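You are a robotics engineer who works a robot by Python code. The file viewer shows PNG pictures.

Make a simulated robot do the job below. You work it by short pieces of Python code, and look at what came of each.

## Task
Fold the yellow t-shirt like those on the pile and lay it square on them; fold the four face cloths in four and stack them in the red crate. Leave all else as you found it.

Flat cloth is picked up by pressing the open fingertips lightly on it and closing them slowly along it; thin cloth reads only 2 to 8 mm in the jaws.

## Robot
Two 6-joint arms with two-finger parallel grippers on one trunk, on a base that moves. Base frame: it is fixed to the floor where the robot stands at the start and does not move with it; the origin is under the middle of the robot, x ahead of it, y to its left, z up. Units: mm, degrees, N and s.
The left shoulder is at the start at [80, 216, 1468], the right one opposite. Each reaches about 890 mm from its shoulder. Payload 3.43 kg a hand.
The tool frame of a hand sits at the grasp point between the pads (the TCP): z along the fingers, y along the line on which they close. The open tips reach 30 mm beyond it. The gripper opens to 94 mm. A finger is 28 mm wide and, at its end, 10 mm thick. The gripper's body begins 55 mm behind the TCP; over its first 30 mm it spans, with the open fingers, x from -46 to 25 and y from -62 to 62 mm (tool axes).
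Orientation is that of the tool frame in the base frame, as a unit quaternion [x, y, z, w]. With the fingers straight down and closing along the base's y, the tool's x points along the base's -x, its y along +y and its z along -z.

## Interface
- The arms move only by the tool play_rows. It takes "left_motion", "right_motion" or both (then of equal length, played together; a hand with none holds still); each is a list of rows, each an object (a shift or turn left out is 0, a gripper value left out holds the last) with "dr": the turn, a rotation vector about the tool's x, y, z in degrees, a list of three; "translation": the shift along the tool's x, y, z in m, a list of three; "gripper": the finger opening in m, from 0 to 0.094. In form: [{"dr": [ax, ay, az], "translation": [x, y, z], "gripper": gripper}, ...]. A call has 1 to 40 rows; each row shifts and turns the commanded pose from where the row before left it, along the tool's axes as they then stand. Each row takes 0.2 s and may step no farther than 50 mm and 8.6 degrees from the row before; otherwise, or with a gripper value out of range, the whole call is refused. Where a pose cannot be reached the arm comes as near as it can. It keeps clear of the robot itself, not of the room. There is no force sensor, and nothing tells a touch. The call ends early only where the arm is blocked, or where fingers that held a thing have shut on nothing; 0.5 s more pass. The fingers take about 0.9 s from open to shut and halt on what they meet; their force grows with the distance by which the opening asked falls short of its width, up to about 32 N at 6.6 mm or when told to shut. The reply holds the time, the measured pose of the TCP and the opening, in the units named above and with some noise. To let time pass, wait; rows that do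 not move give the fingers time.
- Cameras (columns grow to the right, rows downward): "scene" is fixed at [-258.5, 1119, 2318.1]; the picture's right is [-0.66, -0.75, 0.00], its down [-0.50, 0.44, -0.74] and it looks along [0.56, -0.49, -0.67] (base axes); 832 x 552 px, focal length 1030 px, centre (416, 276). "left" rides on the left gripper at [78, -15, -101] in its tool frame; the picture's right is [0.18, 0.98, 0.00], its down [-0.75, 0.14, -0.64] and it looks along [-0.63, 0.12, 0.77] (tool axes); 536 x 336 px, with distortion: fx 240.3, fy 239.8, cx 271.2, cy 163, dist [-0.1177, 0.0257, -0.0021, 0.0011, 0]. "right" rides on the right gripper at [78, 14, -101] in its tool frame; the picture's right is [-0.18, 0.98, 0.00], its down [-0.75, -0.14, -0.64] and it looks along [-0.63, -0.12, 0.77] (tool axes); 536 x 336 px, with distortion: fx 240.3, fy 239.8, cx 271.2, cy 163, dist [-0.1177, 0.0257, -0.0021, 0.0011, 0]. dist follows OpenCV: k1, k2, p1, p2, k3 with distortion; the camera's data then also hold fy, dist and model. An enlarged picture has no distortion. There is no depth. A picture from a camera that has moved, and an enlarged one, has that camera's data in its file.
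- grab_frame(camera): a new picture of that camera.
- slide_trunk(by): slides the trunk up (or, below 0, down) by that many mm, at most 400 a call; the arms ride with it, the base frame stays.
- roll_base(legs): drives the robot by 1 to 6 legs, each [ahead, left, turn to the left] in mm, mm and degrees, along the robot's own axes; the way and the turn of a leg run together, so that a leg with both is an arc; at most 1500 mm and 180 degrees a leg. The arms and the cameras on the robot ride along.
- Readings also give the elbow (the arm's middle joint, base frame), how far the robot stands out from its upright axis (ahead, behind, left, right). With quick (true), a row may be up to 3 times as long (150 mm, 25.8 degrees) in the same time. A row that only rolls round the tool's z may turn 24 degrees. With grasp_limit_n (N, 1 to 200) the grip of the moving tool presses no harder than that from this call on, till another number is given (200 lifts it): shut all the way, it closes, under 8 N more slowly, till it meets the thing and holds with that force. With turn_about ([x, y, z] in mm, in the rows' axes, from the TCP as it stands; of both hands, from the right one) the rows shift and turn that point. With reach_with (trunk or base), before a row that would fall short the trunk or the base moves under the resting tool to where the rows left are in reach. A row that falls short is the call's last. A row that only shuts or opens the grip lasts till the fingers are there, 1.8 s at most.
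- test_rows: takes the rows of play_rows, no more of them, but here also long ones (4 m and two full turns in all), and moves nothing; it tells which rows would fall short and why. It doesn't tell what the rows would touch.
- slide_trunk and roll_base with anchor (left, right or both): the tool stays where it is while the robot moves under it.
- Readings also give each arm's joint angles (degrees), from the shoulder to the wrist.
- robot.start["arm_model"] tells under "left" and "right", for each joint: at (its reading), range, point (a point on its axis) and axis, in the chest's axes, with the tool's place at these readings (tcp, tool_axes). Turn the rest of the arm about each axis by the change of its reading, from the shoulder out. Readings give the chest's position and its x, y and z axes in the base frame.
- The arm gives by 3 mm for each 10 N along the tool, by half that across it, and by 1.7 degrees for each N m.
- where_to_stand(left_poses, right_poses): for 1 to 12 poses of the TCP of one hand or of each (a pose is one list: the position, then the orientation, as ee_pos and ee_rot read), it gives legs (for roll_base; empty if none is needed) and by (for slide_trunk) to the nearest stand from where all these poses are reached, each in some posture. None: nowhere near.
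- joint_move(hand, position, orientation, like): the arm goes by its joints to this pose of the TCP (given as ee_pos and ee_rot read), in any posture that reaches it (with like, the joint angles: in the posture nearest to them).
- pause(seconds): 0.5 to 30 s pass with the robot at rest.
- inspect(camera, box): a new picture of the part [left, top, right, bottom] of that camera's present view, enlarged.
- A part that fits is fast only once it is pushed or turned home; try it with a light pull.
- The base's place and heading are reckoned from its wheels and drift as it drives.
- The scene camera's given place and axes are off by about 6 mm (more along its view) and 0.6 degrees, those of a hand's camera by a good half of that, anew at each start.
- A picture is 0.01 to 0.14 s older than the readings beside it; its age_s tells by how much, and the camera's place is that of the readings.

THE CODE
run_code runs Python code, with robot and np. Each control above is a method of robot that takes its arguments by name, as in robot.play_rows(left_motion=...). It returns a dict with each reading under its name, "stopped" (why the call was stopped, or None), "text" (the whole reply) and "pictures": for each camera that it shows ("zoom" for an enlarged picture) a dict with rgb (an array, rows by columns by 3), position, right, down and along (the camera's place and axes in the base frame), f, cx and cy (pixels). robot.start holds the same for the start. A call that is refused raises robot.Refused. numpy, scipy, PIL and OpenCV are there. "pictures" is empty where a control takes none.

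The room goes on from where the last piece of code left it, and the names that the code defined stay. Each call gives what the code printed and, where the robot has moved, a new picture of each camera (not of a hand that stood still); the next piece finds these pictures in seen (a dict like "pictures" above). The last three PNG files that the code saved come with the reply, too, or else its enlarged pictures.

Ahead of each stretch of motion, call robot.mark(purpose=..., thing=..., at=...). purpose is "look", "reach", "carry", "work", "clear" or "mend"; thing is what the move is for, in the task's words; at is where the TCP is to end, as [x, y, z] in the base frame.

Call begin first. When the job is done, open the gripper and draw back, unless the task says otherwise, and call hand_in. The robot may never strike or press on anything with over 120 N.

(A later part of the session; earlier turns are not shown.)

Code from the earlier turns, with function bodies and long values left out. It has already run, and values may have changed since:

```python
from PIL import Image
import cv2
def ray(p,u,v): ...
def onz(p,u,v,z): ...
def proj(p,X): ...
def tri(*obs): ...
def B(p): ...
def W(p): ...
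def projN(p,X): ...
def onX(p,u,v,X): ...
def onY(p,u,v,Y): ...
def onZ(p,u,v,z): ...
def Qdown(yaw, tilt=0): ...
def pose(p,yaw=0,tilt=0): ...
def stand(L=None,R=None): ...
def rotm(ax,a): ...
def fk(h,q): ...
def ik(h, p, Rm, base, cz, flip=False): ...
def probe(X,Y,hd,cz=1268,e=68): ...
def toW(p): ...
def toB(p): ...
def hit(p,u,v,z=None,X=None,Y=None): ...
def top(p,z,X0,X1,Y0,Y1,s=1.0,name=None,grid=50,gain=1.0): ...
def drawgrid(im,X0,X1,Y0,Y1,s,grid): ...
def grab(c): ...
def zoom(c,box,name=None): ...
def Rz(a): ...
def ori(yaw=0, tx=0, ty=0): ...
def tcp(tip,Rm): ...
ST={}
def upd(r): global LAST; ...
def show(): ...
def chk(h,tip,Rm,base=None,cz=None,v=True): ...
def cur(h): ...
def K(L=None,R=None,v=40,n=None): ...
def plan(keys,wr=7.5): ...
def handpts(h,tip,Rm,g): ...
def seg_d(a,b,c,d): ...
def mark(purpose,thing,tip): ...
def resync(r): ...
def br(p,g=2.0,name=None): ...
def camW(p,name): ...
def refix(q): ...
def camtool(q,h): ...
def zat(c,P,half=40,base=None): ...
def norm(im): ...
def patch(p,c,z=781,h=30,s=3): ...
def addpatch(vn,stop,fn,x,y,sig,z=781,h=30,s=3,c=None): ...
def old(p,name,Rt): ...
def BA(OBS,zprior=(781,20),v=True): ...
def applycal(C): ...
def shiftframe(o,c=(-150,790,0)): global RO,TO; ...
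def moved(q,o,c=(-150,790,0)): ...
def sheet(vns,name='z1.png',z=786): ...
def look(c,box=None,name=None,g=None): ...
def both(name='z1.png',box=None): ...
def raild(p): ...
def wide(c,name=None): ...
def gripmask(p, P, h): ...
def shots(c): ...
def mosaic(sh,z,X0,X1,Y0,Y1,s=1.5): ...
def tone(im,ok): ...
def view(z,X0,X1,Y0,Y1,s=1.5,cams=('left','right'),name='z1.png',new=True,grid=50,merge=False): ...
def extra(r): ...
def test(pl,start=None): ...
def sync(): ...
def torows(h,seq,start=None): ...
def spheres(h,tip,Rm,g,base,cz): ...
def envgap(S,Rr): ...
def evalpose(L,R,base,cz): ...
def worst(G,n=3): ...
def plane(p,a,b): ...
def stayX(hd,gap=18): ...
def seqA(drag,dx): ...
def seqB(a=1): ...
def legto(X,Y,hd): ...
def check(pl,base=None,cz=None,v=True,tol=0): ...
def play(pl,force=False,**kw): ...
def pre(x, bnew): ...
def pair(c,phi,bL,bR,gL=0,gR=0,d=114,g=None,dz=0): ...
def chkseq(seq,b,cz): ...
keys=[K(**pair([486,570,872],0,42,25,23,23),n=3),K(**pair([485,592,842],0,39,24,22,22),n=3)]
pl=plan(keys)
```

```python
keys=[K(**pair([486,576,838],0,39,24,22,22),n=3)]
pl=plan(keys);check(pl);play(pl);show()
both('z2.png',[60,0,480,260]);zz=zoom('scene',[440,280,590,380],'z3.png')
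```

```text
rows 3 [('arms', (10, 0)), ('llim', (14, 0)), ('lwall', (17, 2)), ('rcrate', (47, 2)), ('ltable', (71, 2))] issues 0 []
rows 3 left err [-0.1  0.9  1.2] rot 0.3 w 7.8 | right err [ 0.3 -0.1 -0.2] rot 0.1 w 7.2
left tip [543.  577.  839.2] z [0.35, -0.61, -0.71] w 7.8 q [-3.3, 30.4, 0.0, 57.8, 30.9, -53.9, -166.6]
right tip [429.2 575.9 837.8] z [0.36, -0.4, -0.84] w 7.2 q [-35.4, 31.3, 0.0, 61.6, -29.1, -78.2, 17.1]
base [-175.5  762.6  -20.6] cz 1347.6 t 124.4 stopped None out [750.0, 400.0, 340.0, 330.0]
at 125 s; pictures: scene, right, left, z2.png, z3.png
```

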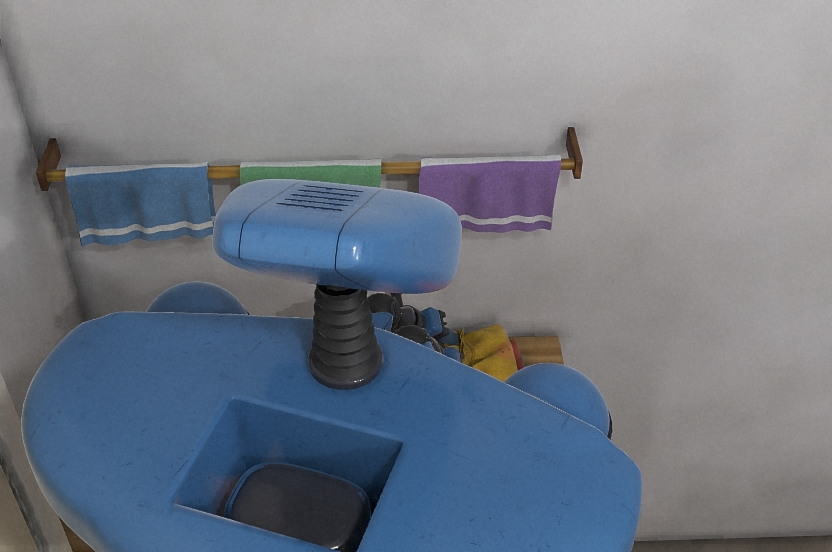

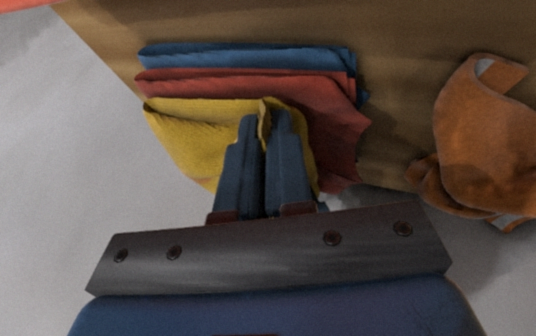

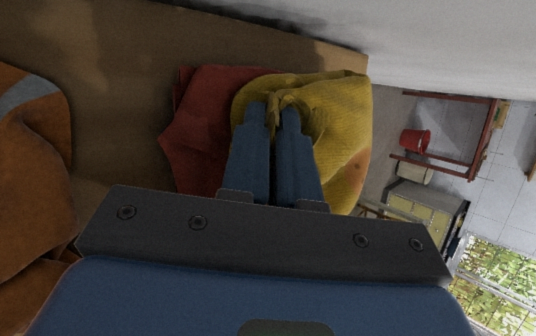

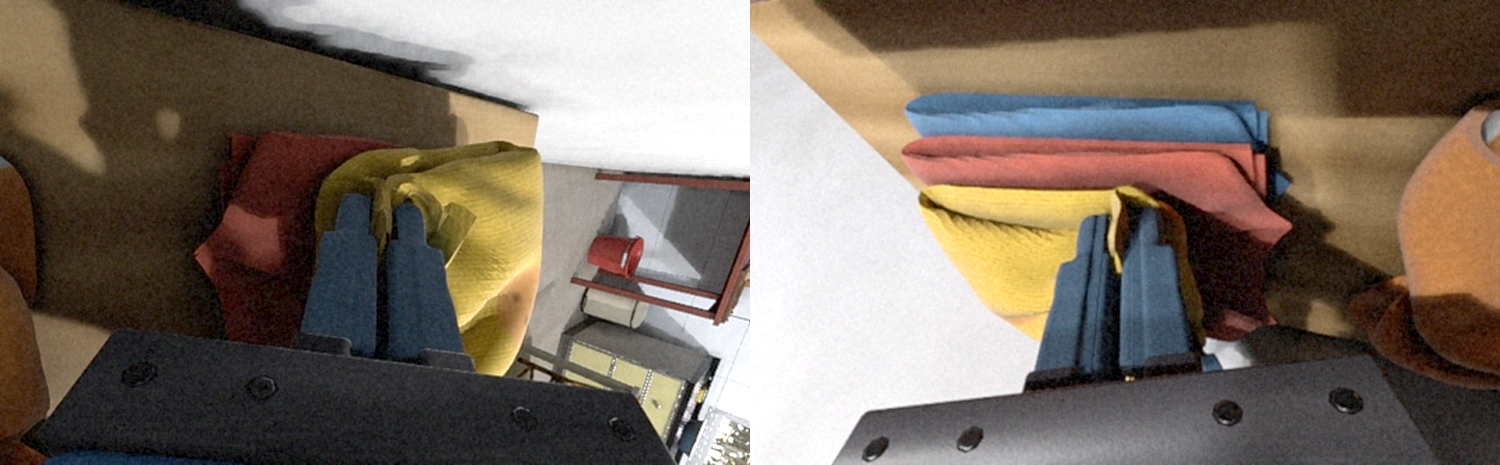

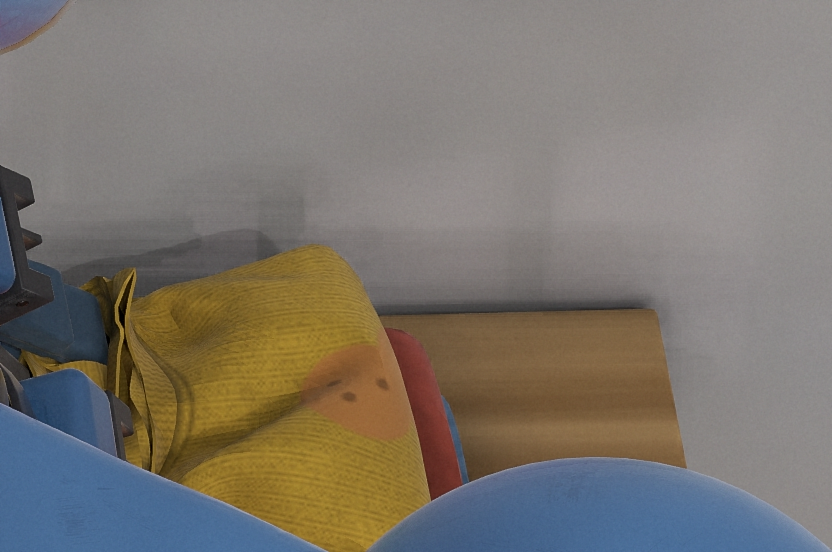

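```python
mark('clear','yellow t-shirt',[485,630,900])
keys=[K(**pair([486,580,838],0,39,24,22,22,g=22),n=1),K(n=3),K(**pair([486,622,838],0,36,24,22,22),n=4),K(**pair([480,632,875],0,34,22,22,22),n=2),K(**pair([465,620,925],0,30,14,22,22),n=2)]
pl=plan(keys);check(pl);play(pl);show()
view(832,380,620,390,680,2.4,grid=20);both('z2.png',[60,0,480,260]);zz=zoom('scene',[420,280,570,380],'z3.png')
```

```text
rows 12 [('arms', (2, 7)), ('llim', (13, 0)), ('lwall', (17, 5)), ('lcloths', (38, 11)), ('rcrate', (46, 5))] issues 0 []
rows 12 left err [-0.4  0.7  0.1] rot 0.3 w 21.9 | right err [-0.3 -0.3 -0.9] rot 0.4 w 22.2
left tip [521.5 620.8 925.1] z [0.36, -0.49, -0.8] w 21.9 q [-2.9, 26.1, 0.0, 84.0, 18.0, -77.5, -155.0]
right tip [407.8 619.7 924.1] z [0.37, -0.24, -0.9] w 22.2 q [-36.7, 29.1, 0.0, 83.2, -19.4, -94.0, 11.2]
base [-174.8  762.9  -20.7] cz 1347.6 t 128.2 stopped None out [720.0, 400.0, 340.0, 330.0]
at 129 s; pictures: scene, right, left, z1.png, z2.png, z3.png
```

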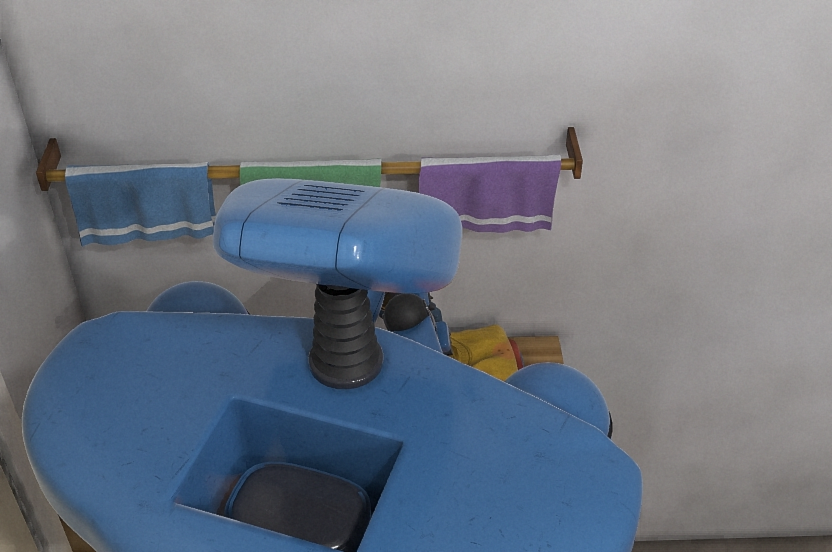

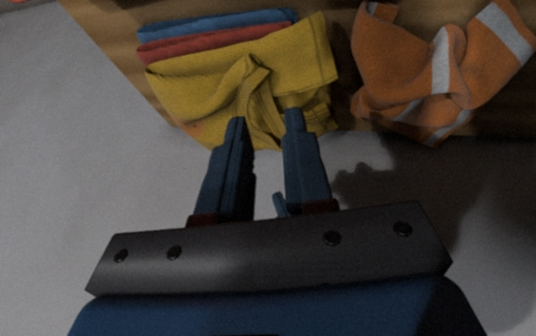

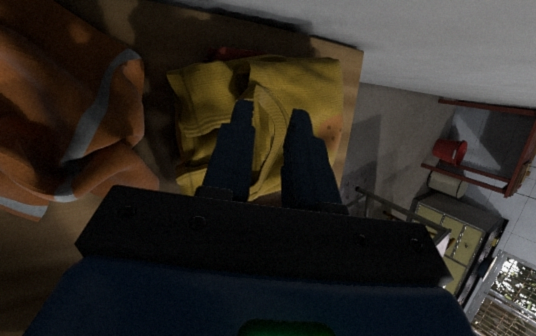

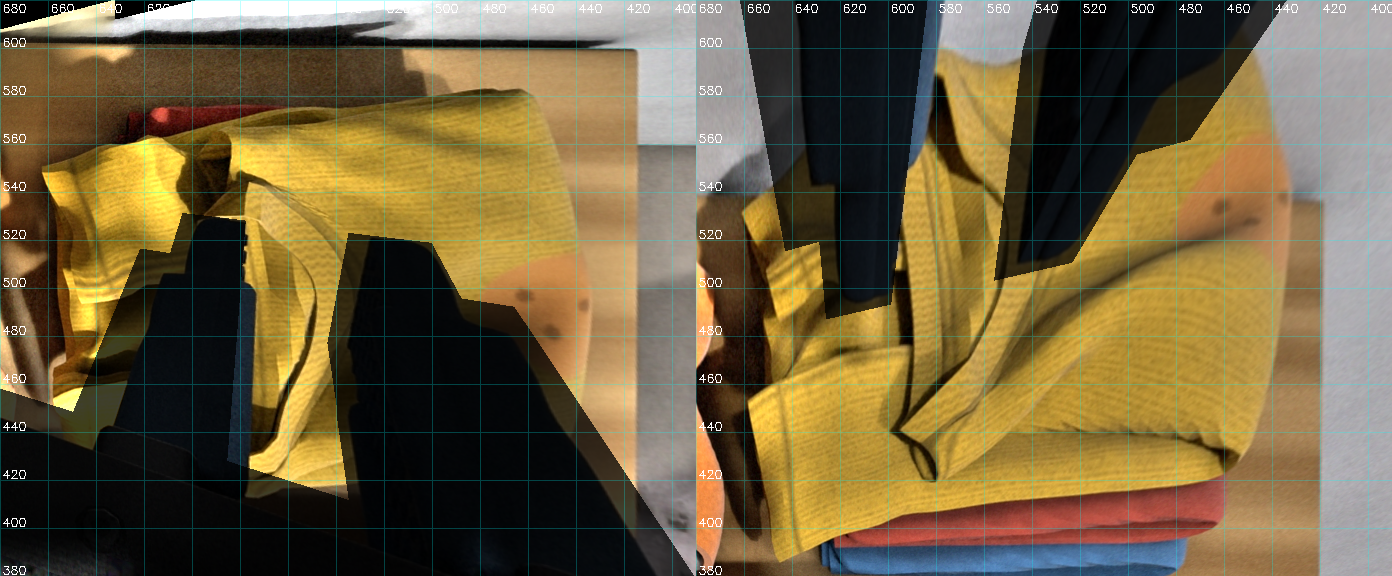

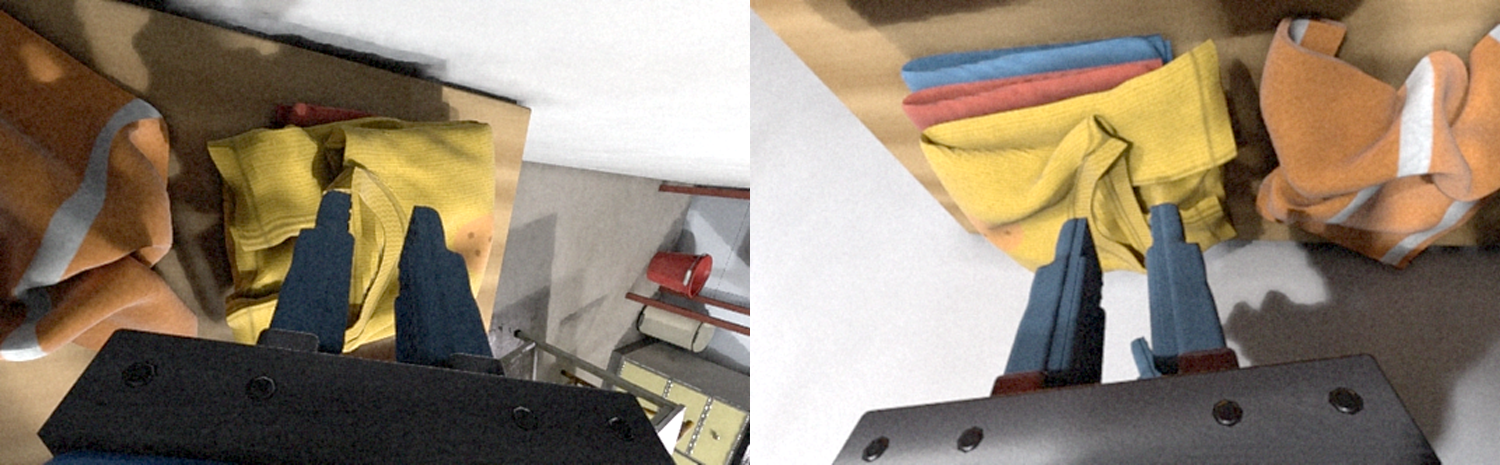

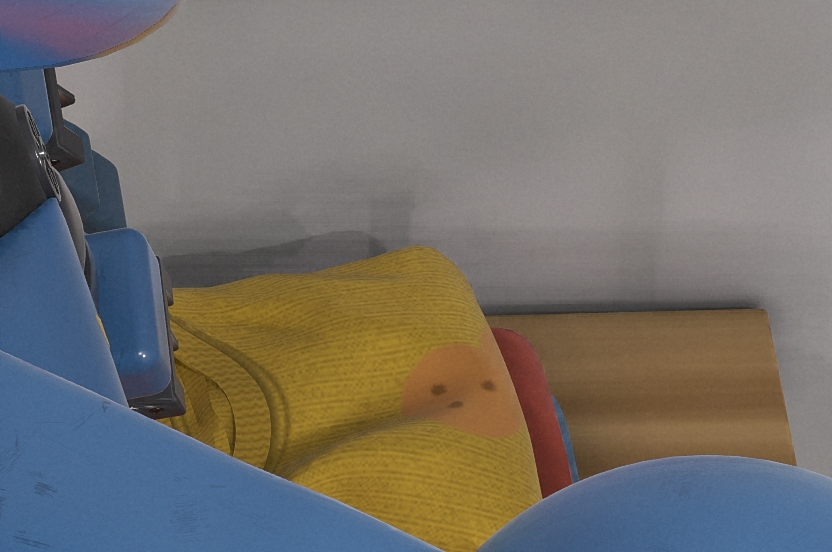

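```python
def zshow(c,box,name,sc=2.0,gam=0.7):
    p=zoom(c,box);im=p['rgb'].astype(float);m=np.percentile(im,98);im=(255*np.clip(im/max(m,20),0,1)**gam).astype('u1')
    im=cv2.resize(im,None,fx=sc,fy=sc,interpolation=cv2.INTER_CUBIC);Image.fromarray(im).save(name)
    q=dict(p);q['rgb']=im;q['f']=p['f']*sc;q['cx']=(p['cx']+.5)*sc-.5;q['cy']=(p['cy']+.5)*sc-.5
    if 'fy' in p: q['fy']=p['fy']*sc
    return q
qa=zshow('right',[130,5,360,148],'z1.png');qb=zshow('left',[150,50,370,200],'z2.png')
print(qa['position'],qb['position'])
```

```text
[ 285.5  661.1 1007.2] [ 548.   701.6 1051.2]
at 129 s; pictures: z1.png, z2.png
```

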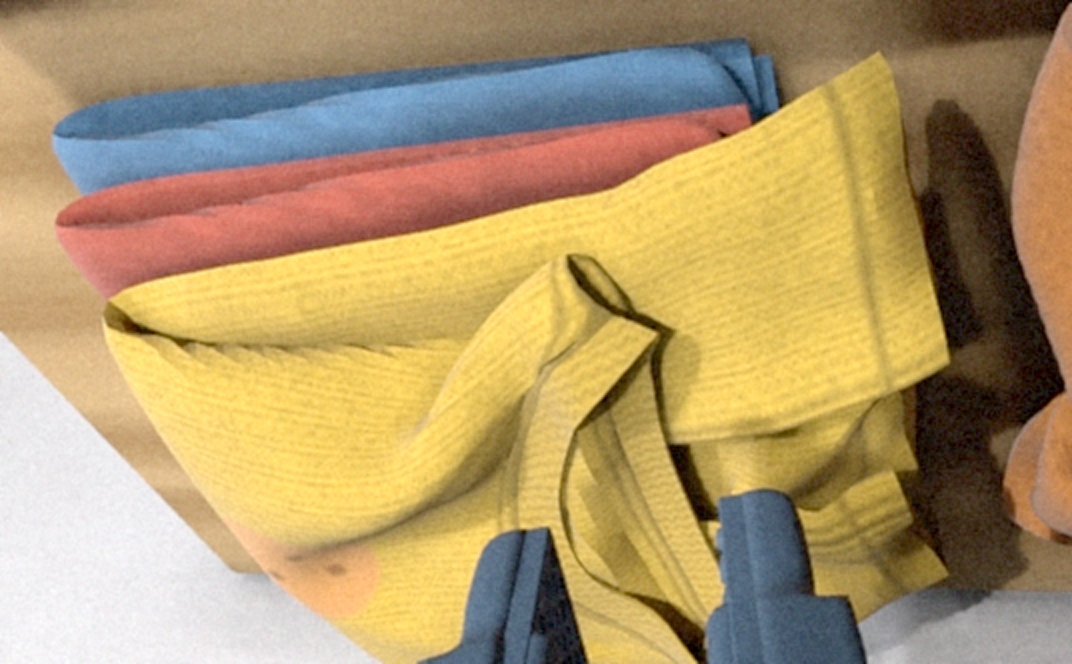

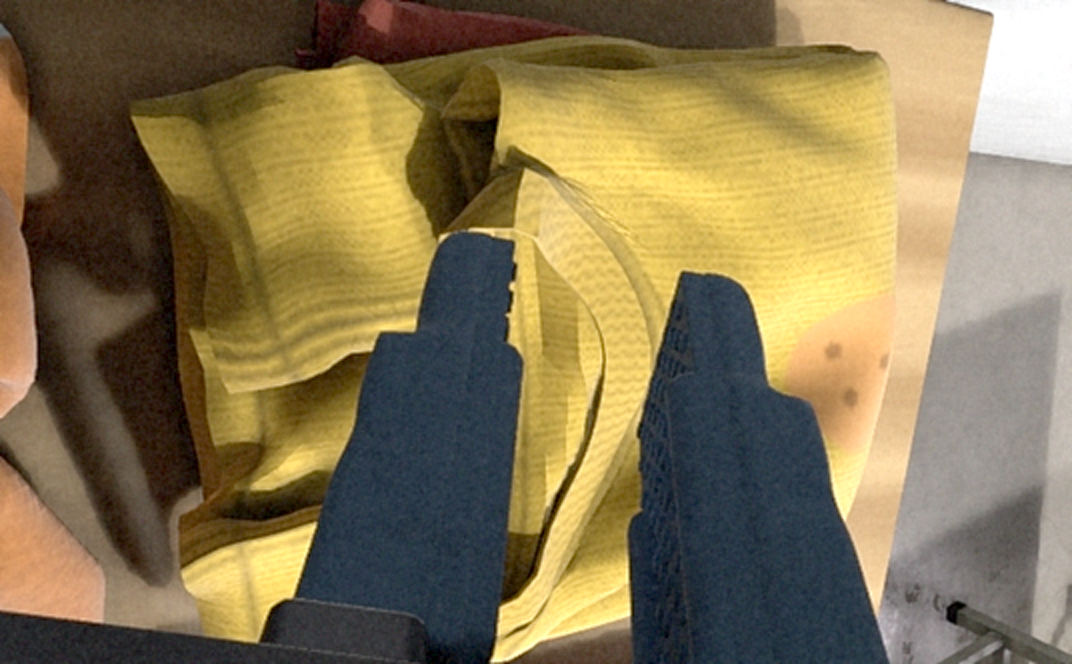

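```python
print('eye1',tri((qb,833,351),(qa,337,568),(zz,438,390)))
print('mouth',tri((qb,851,397),(qa,295,558),(zz,456,405)))
print('hem far',tri((qb,131,103),(qa,947,575)))
print('near flap corner',tri((qb,181,568),(qa,948,363)))
print('far flap corner',tri((qb,226,392),(qa,912,522)))
print('front collar apex',tri((qb,603,350),(qa,562,490),(zz,234,430)))
for n,uv in dict(nearshoulder=(570,257),neartip=(659,332),foldnear=(106,318),hemnear=(880,52),redfold=(56,222),redhem=(745,105)).items():
    print(n,[hit(qa,*uv,z=z_) for z_ in (810,820,830,845)])
for n,uv in dict(farshoulder=(490,62),farshoulder2=(443,115),fartip=(440,238),foldfar=(880,55)).items():
    print(n,[hit(qb,*uv,z=z_) for z_ in (820,830,845,860)])
print('fold far top',tri((qb,880,58),(zz,425,246)))
```

```text
eye1 (array([502.6, 487.2, 855. ]), [0.3, 1.2, 1.1])
mouth (array([490.3, 482.3, 860.1]), [0.2, 0.9, 0.9])
hem far (array([550.8, 660.4, 818.6]), [0.3, 0.3])
near flap corner (array([454.1, 658.1, 831. ]), [0.3, 0.3])
far flap corner (array([496.2, 650.4, 841.6]), [1.1, 1.1])
front collar apex (array([500.1, 555.9, 835.3]), [3.7, 6.6, 6.0])
nearshoulder [array([436.9, 570.8, 810. ]), array([429.2, 575.4, 820. ]), array([421.5, 580. , 830. ]), array([410. , 586.8, 845. ])]
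neartip [array([460.2, 587.5, 810. ]), array([451.4, 591.2, 820. ]), array([442.5, 594.9, 830. ]), array([429.2, 600.5, 845. ])]
foldnear [array([445.7, 429.3, 810. ]), array([437.6, 441.1, 820. ]), array([429.5, 452.9, 830. ]), array([417.3, 470.5, 845. ])]
hemnear [array([398.5, 643.6, 810. ]), array([392.8, 644.5, 820. ]), array([387.1, 645.4, 830. ]), array([378.5, 646.7, 845. ])]
redfold [array([416.2, 438.7, 810. ]), array([409.6, 450. , 820. ]), array([402.9, 461.2, 830. ]), array([393. , 478.2, 845. ])]
redhem [array([405.6, 617.3, 810. ]), array([399.5, 619.5, 820. ]), array([393.4, 621.7, 830. ]), array([384.3, 625.1, 845. ])]
farshoulder [array([567.4, 580.6, 820. ]), array([566.6, 585.8, 830. ]), array([565.3, 593.7, 845. ]), array([564.1, 601.5, 860. ])]
farshoulder2 [array([554.6, 592.3, 820. ]), array([554.3, 597. , 830. ]), array([553.9, 604.1, 845. ]), array([553.5, 611.2, 860. ])]
fartip [array([526.5, 592. , 820. ]), array([527.5, 596.8, 830. ]), array([528.9, 603.9, 845. ]), array([530.3, 611. , 860. ])]
foldfar [array([584.4, 448.8, 820. ]), array([582.9, 459.7, 830. ]), array([580.5, 476.2, 845. ]), array([578.1, 492.6, 860. ])]
fold far top (array([578.7, 484.7, 853.4]), [0.4, 0.4])
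at 129 s; pictures: none, as the robot has not moved
```

```python
for bL,bR,gL,gR in [(40,24,22,22),(45,32,22,24),(45,35,20,28),(45,38,18,30),(48,38,18,26),(42,36,20,32),(45,45,18,36)]:
    out=[]
    for c in ([491,582,835],[491,650,850]):
        x=pair(c,3,bL,bR,gL,gR,d=118,g=26);out.append(worst(evalpose(x['L'],x['R'],ST['base'],ST['cz']),3))
    print((bL,bR,gL,gR),out)
```

```text
(40, 24, 22, 22) [[('arms', 15), ('lwall', 15), ('llim', 19)], [('llim', 9), ('arms', 15), ('lwall', 15)]]
(45, 32, 22, 24) [[('llim', 0), ('arms', 12), ('lwall', 14)], [('llim', -6), ('arms', 0), ('lwall', 14)]]
(45, 35, 20, 28) [[('llim', 0), ('lwall', 9), ('arms', 13)], [('llim', -6), ('arms', -4), ('lwall', 9)]]
(45, 38, 18, 30) [[('llim', 0), ('lwall', 4), ('rcrate', 5)], [('arms', -7), ('llim', -5), ('lwall', 4)]]
(48, 38, 18, 26) [[('llim', -12), ('lwall', 4), ('arms', 10)], [('llim', -14), ('arms', -8), ('lwall', 4)]]
(42, 36, 20, 32) [[('rcrate', 4), ('lwall', 10), ('llim', 11)], [('arms', -6), ('llim', 3), ('lwall', 10)]]
(45, 45, 18, 36) [[('rcrate', -20), ('llim', 0), ('lwall', 4)], [('llim', -5), ('arms', -3), ('lwall', 4)]]
at 129 s; pictures: none, as the robot has not moved
```

```python
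mark('mend','yellow t-shirt',[548,588,836])
oL=ori(-174,21,-42);oR=ori(4,27,-32)
keys=[K(L=([541,628,872],ori(-177,22,-37),28),R=([425,618,868],ori(2,25,-25),28),n=3),K(L=([546,612,843],oL),R=([432,602,838],oR),n=3)]
pl=plan(keys);check(pl);play(pl);show()
qa=zshow('right',[170,50,360,168],'z1.png',1.6);qb=zshow('left',[180,40,370,158],'z2.png',1.6)
```

```text
rows 6 [('arms', (7, 5)), ('lwall', (11, 5)), ('llim', (17, 5)), ('rcrate', (28, 5)), ('lcloths', (40, 0))] issues 0 []
rows 6 left err [-0.3  0.7  0.8] rot 0.3 w 27.6 | right err [0.3 0.8 2. ] rot 0.2 w 27.9
left tip [545.7 612.8 843.8] z [0.33, -0.65, -0.68] w 27.6 q [1.6, 28.4, 0.0, 60.6, 37.0, -57.6, -166.1]
right tip [432.3 602.9 840. ] z [0.43, -0.51, -0.74] w 27.9 q [-41.1, 32.4, 0.0, 55.8, -40.4, -75.5, 22.6]
base [-176.   763.   -20.6] cz 1347.7 t 130.3 stopped None out [740.0, 400.0, 340.0, 330.0]
at 131 s; pictures: scene, right, left, z1.png, z2.png
```

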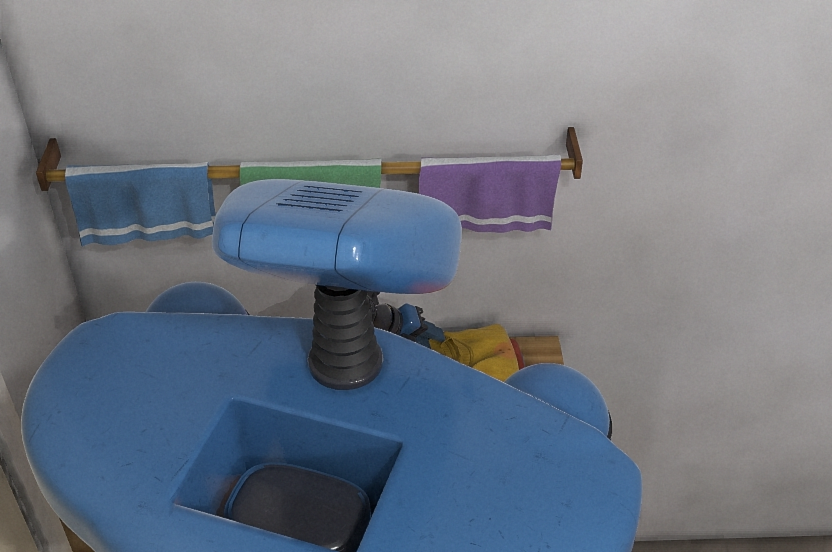

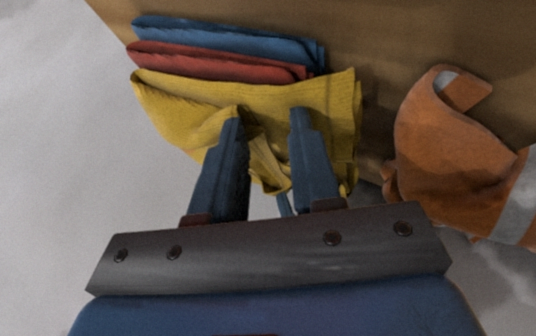

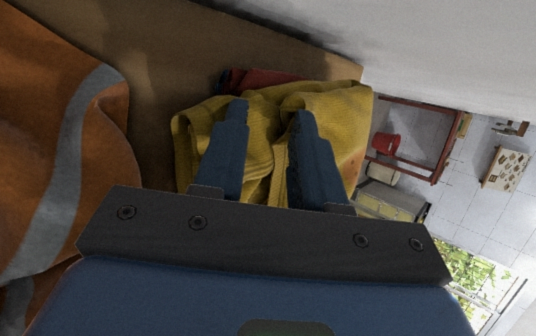

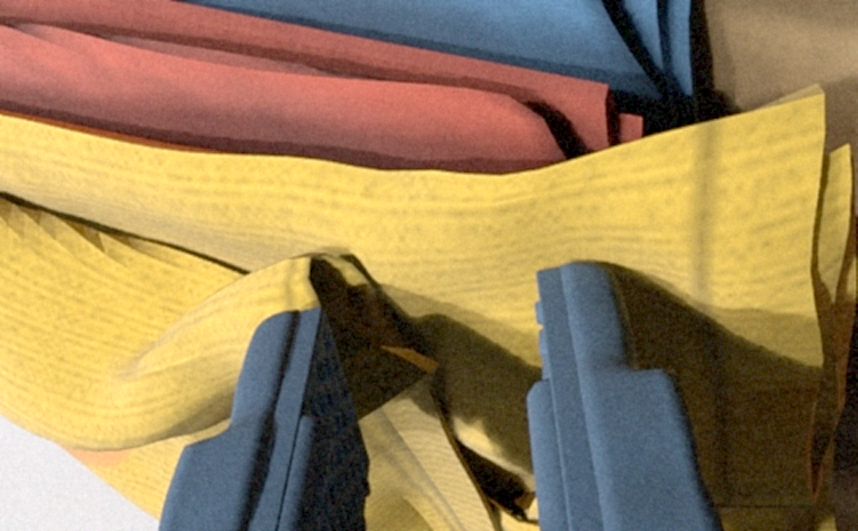

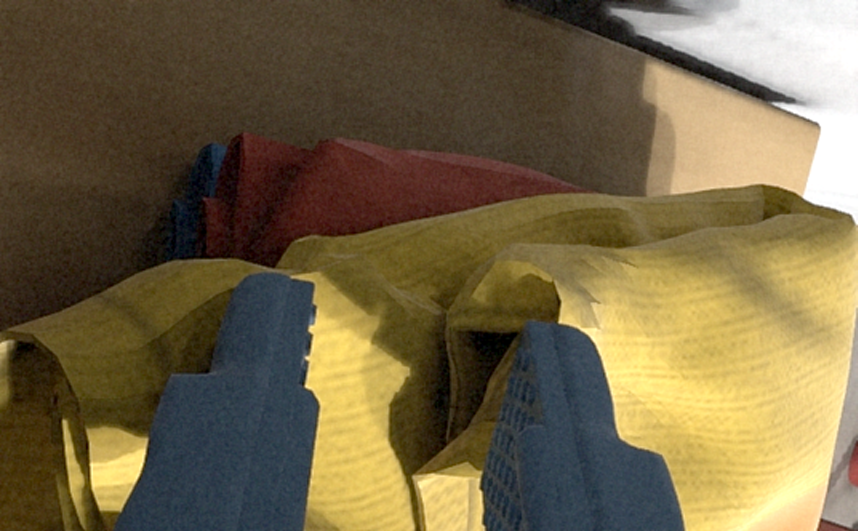

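```python
keys=[K(L=([546,608,847],None,36),R=([432,600,843],None,34),n=2),K(n=1),K(L=([549,587,844],None),R=([435,580,842],None),n=3)]
pl=plan(keys);check(pl);play(pl);show()
qa=zshow('right',[170,50,360,168],'z1.png',1.6);qb=zshow('left',[180,40,370,158],'z2.png',1.6)
```

```text
rows 6 [('arms', (6, 2)), ('lwall', (8, 5)), ('llim', (18, 0)), ('rcrate', (31, 5)), ('ltable', (74, 5))] issues 0 []
rows 6 left err [-0.   0.8  2. ] rot 0.3 w 35.4 | right err [-0.8  0.   0.6] rot 0.4 w 33.9
left tip [549.  587.9 846. ] z [0.33, -0.65, -0.68] w 35.4 q [-0.8, 30.8, 0.0, 57.0, 36.1, -55.3, -164.6]
right tip [434.3 580.2 842.5] z [0.43, -0.51, -0.75] w 33.9 q [-38.8, 31.0, 0.0, 58.7, -39.6, -75.0, 19.7]
base [-175.9  762.3  -20.6] cz 1347.7 t 132.6 stopped None out [760.0, 400.0, 340.0, 330.0]
at 133 s; pictures: scene, right, left, z1.png, z2.png
```

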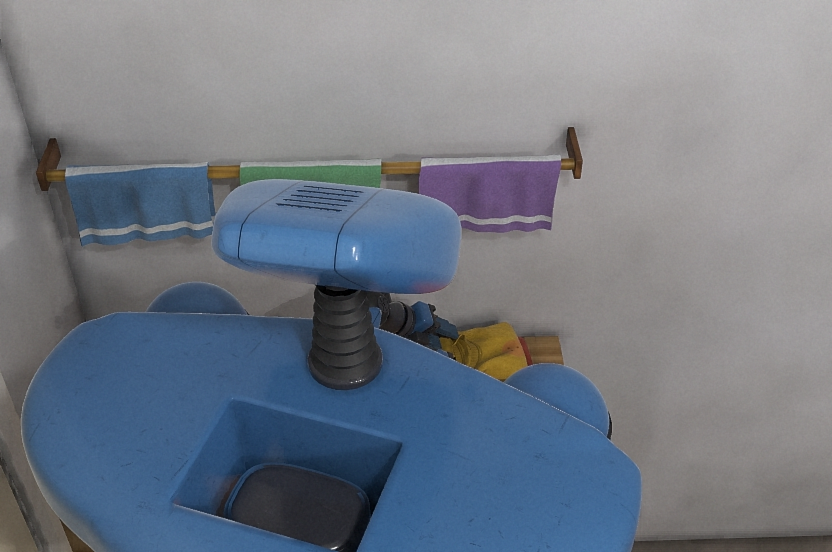

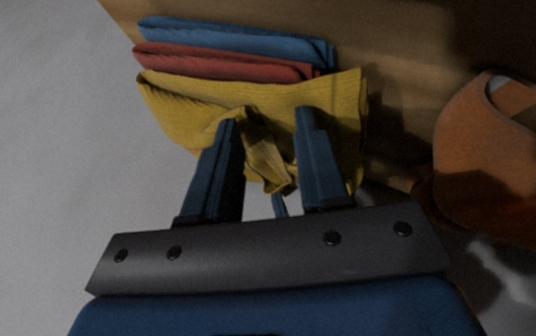

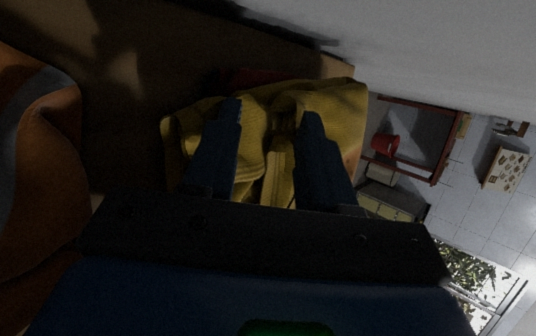

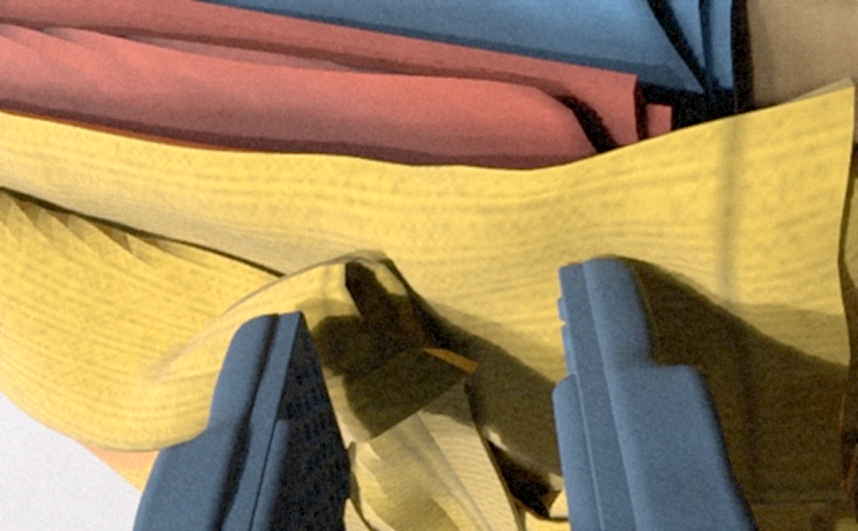

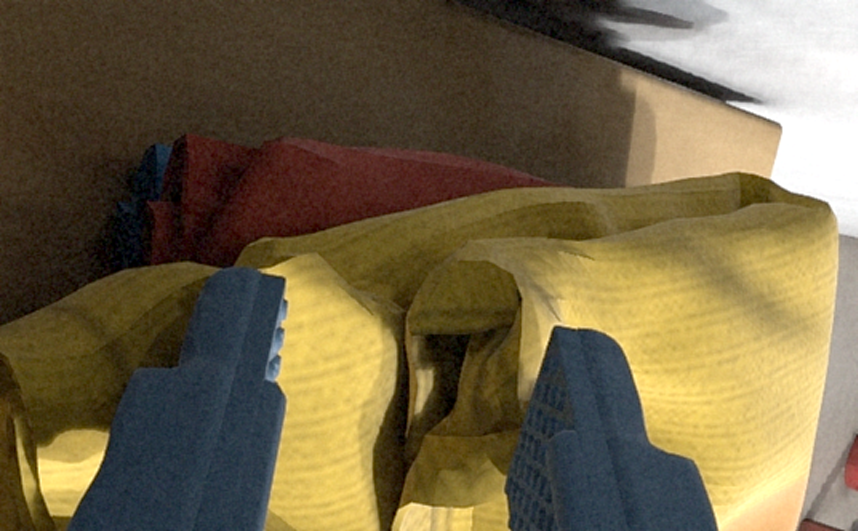

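```python
zz2=zoom('scene',[420,280,570,380],'z3.png')
print('red hem corner now',[hit(qa,637,78,z=z_) for z_ in (800,805,810)])
def tri2(o1,d1,p,uv):
    o2,d2=ray(p,*uv);A=np.zeros((3,3));b=np.zeros(3)
    for o,d in((o1,d1),(o2,d2)): M=np.eye(3)-np.outer(d,d);A+=M;b+=M@o
    X=np.linalg.solve(A,b);return X,np.linalg.norm(np.cross(X-o2,d2))
def tool(h,X): t,Rm,_=ST[h];return Rm.T@(np.array(X)-t)
for h,p,a,b,uv in [('right',qa,[436.9,570.8,810],[410,586.8,845],(345,262)),('right',qa,[460.2,587.5,810],[429.2,600.5,845],(475,368)),('left',qb,[554.6,592.3,820],[553.5,611.2,860],(412,333)),('left',qb,[567.4,580.6,820],[564.1,601.5,860],(470,262))]:
    a=np.array(a)+[2,-19,0];b=np.array(b)+[2,-19,0];d=(b-a)/np.linalg.norm(b-a)
    X,e=tri2(a,d,p,uv);print(h,X,round(e,1),'tool',tool(h,X))
```

```text
red hem corner now [array([416.3, 592.3, 800. ]), array([410.8, 594.9, 805. ]), array([405.3, 597.6, 810. ])]
right [416.3 566.1 840.1] 0.7 tool [ 19.7 -11.8  31.1]
right [436.9 580.5 839.4] 1.3 tool [-1.2  2.2 33.3]
left [556.6 584.2 843.8] 0.7 tool [ 5.9  1.  36.3]
left [567.7 574.2 844.5] 0.3 tool [14.4  8.5 46. ]
at 133 s; pictures: z3.png
```

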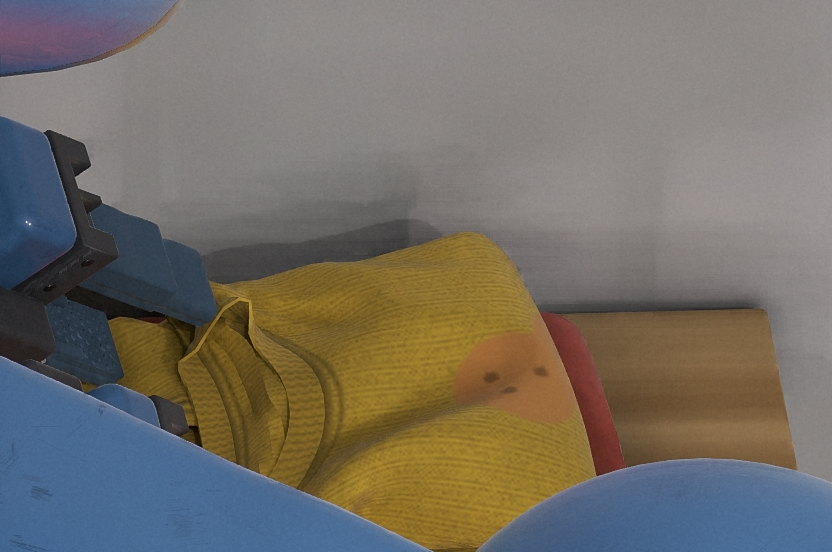

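```python
mark('mend','the pile',[546,608,845])
play(plan([K(L=([545,608,844],None),R=([431,601,841.5],None),n=4)]));show()
mark('mend','yellow t-shirt',[549,586,846])
play(plan([K(L=([545,608,854],None),R=([431,601,850],None),n=2),K(L=([550,587,853],None),R=([432,578,848],None),n=4)]));show()
qa=zshow('right',[170,50,360,168],'z1.png',1.6);qb=zshow('left',[180,40,370,158],'z2.png',1.6);zz2=zoom('scene',[420,280,570,380],'z3.png')
```

```text
rows 4 left err [-0.9  0.6 -0.1] rot 0.3 w 35.7 | right err [-0.3 -0.6 -0.7] rot 0.3 w 34.2
left tip [544.1 608.7 843.8] z [0.33, -0.65, -0.69] w 35.7 q [1.1, 28.3, 0.0, 60.9, 36.7, -57.6, -165.5]
right tip [430.7 600.4 840.7] z [0.43, -0.51, -0.75] w 34.2 q [-41.0, 31.8, 0.0, 57.1, -40.2, -75.9, 22.0]
base [-175.2  762.5  -20.7] cz 1347.6 t 134.1 stopped None out [740.0, 400.0, 340.0, 330.0]
rows 6 left err [-0.2 -0.5  0.3] rot 0.3 w 35.7 | right err [-0.2 -1.  -1.2] rot 0.2 w 34.2
left tip [549.8 586.6 853.3] z [0.33, -0.65, -0.68] w 35.7 q [-0.9, 30.7, 0.0, 58.6, 35.6, -56.5, -163.4]
right tip [431.9 577.1 846.7] z [0.43, -0.51, -0.75] w 34.2 q [-38.6, 30.2, 0.0, 60.9, -39.4, -76.1, 18.6]
base [-175.   762.   -20.7] cz 1347.6 t 135.8 stopped None out [760.0, 400.0, 340.0, 330.0]
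at 136 s; pictures: scene, right, left, z1.png, z2.png, z3.png
```

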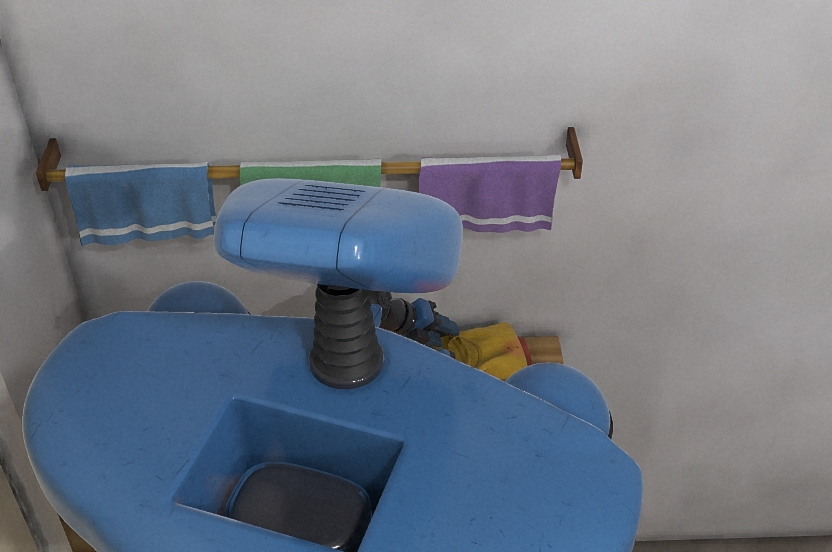

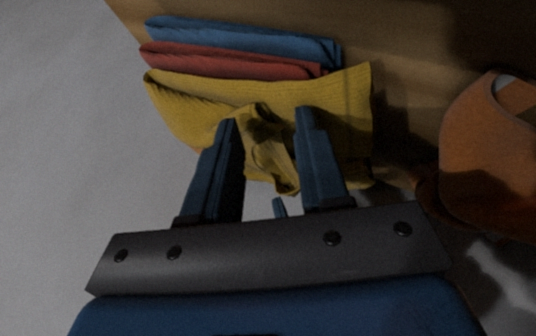

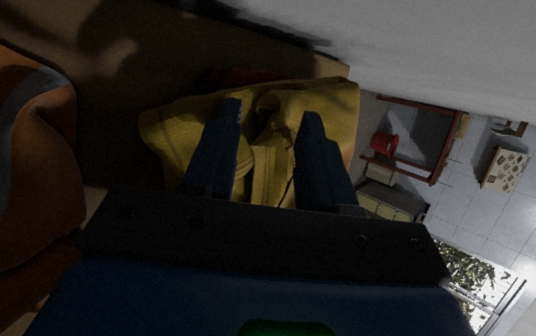

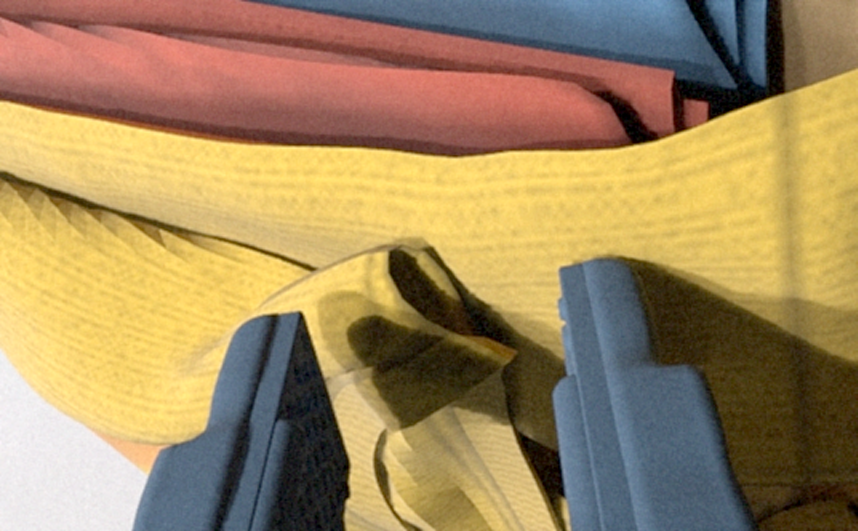

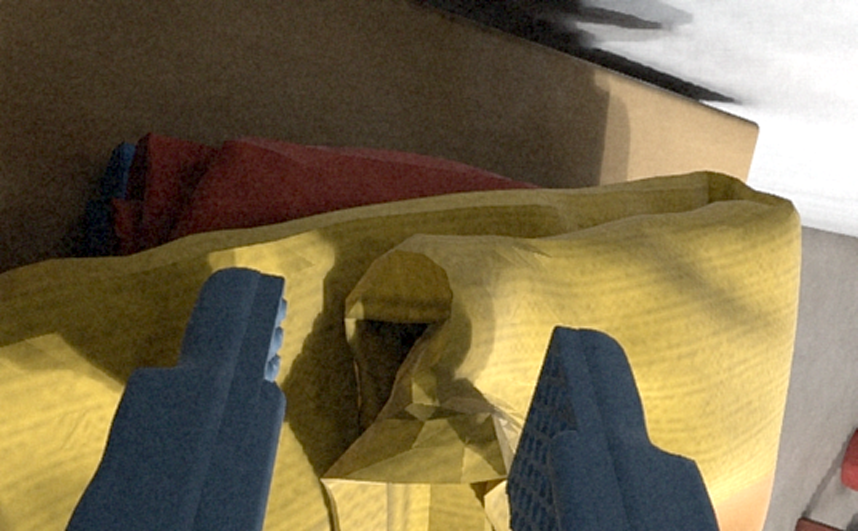

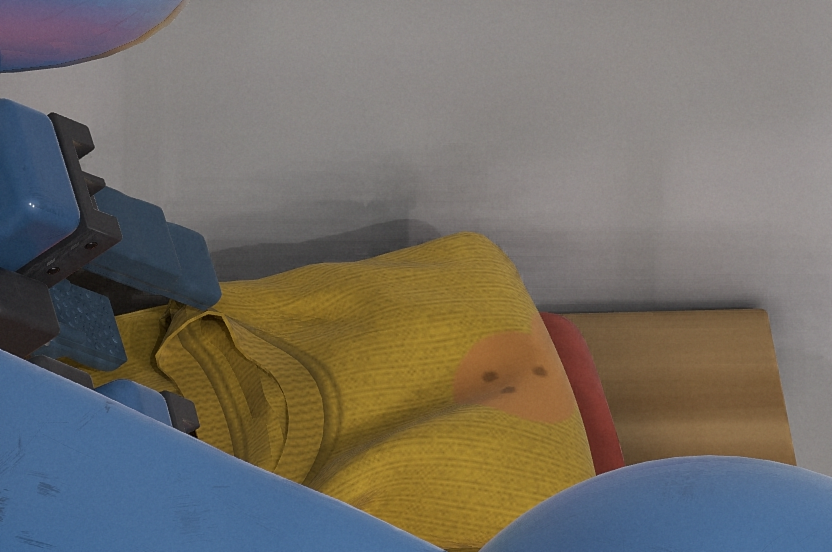

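```python
X,e=tri((qb,325,480),(zz2,155,352));print('far tip',X,e,tool('left',X))
X,e=tri((qb,440,410),(zz2,208,312));print('far collar base',X,e,tool('left',X))
for z_ in (838,843,848):
    print(z_,'L',[tool('left',hit(qb,*uv,z=z_)) for uv in [(347,318),(400,252),(452,310)]],'R',[tool('right',hit(qa,*uv,z=z_)) for uv in [(390,250),(516,352),(470,335)]])
print('red hem corner',hit(qa,673,70,z=810))
```

```text
far tip [534.7 588.1 845.5] [2.0, 2.0] [-15.9  -6.1  29.4]
far collar base [546.9 568.7 851.3] [3.3, 3.3] [-6.9 11.7 42. ]
838 L [array([ 2.6, -8. , 45.2]), array([10.5, -1.2, 55. ]), array([-1. ,  9.9, 61.8])] R [array([17.2, -6. , 36.9]), array([-2.5,  9.2, 36.4]), array([-0.4,  2.5, 40.2])]
843 L [array([ 5.9, -8.2, 39. ]), array([13.4, -1.7, 48.3]), array([ 2.4,  9. , 54.8])] R [array([22. , -4.3, 26.5]), array([ 3.8,  9.7, 26. ]), array([ 5.7,  3.5, 29.5])]
848 L [array([ 9.1, -8.4, 32.7]), array([16.3, -2.2, 41.6]), array([ 5.8,  8. , 47.8])] R [array([26.8, -2.7, 16. ]), array([10.1, 10.2, 15.6]), array([11.9,  4.5, 18.8])]
red hem corner [404.9 597.1 810. ]
at 136 s; pictures: none, as the robot has not moved
```

```python
play(plan([K(L=([549,568,848.5],None),R=([427,561,845],None),n=4)]))
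qa=zshow('right',[170,50,360,168],'z1.png',1.4);qb=zshow('left',[180,40,370,158],'z2.png',1.4)
A_=np.hstack([qb['rgb'],qa['rgb']])
play(plan([K(L=([551,565,843],None,0),R=([429,559,840],None,0),n=6),K(n=1)]));show()
qa=zshow('right',[170,50,360,168],'z1.png',1.4);qb=zshow('left',[180,40,370,158],'z1.png',1.4)
Image.fromarray(np.vstack([A_,np.hstack([qb['rgb'],qa['rgb']])])).save('z1.png');zz2=zoom('scene',[420,280,570,380],'z2.png')
```

```text
rows 4 left err [-0.1  0.2  0.7] rot 0.3 w 35.7 | right err [-0.8 -1.  -0.7] rot 0.3 w 34.2
rows 7 left err [-0.1 -0.1  0.4] rot 0.3 w 2.7 | right err [-0.3 -0.4 -0.6] rot 0.3 w 2.4
left tip [550.9 564.9 843.3] z [0.33, -0.65, -0.69] w 2.7 q [-3.0, 33.4, 0.0, 52.3, 36.0, -52.4, -163.9]
right tip [428.7 558.6 839.4] z [0.43, -0.51, -0.74] w 2.4 q [-36.9, 28.7, 0.0, 61.9, -39.4, -74.7, 17.4]
base [-175.2  762.3  -20.7] cz 1347.6 t 139.8 stopped None out [760.0, 400.0, 340.0, 330.0]
at 140 s; pictures: scene, right, left, z1.png, z2.png
```

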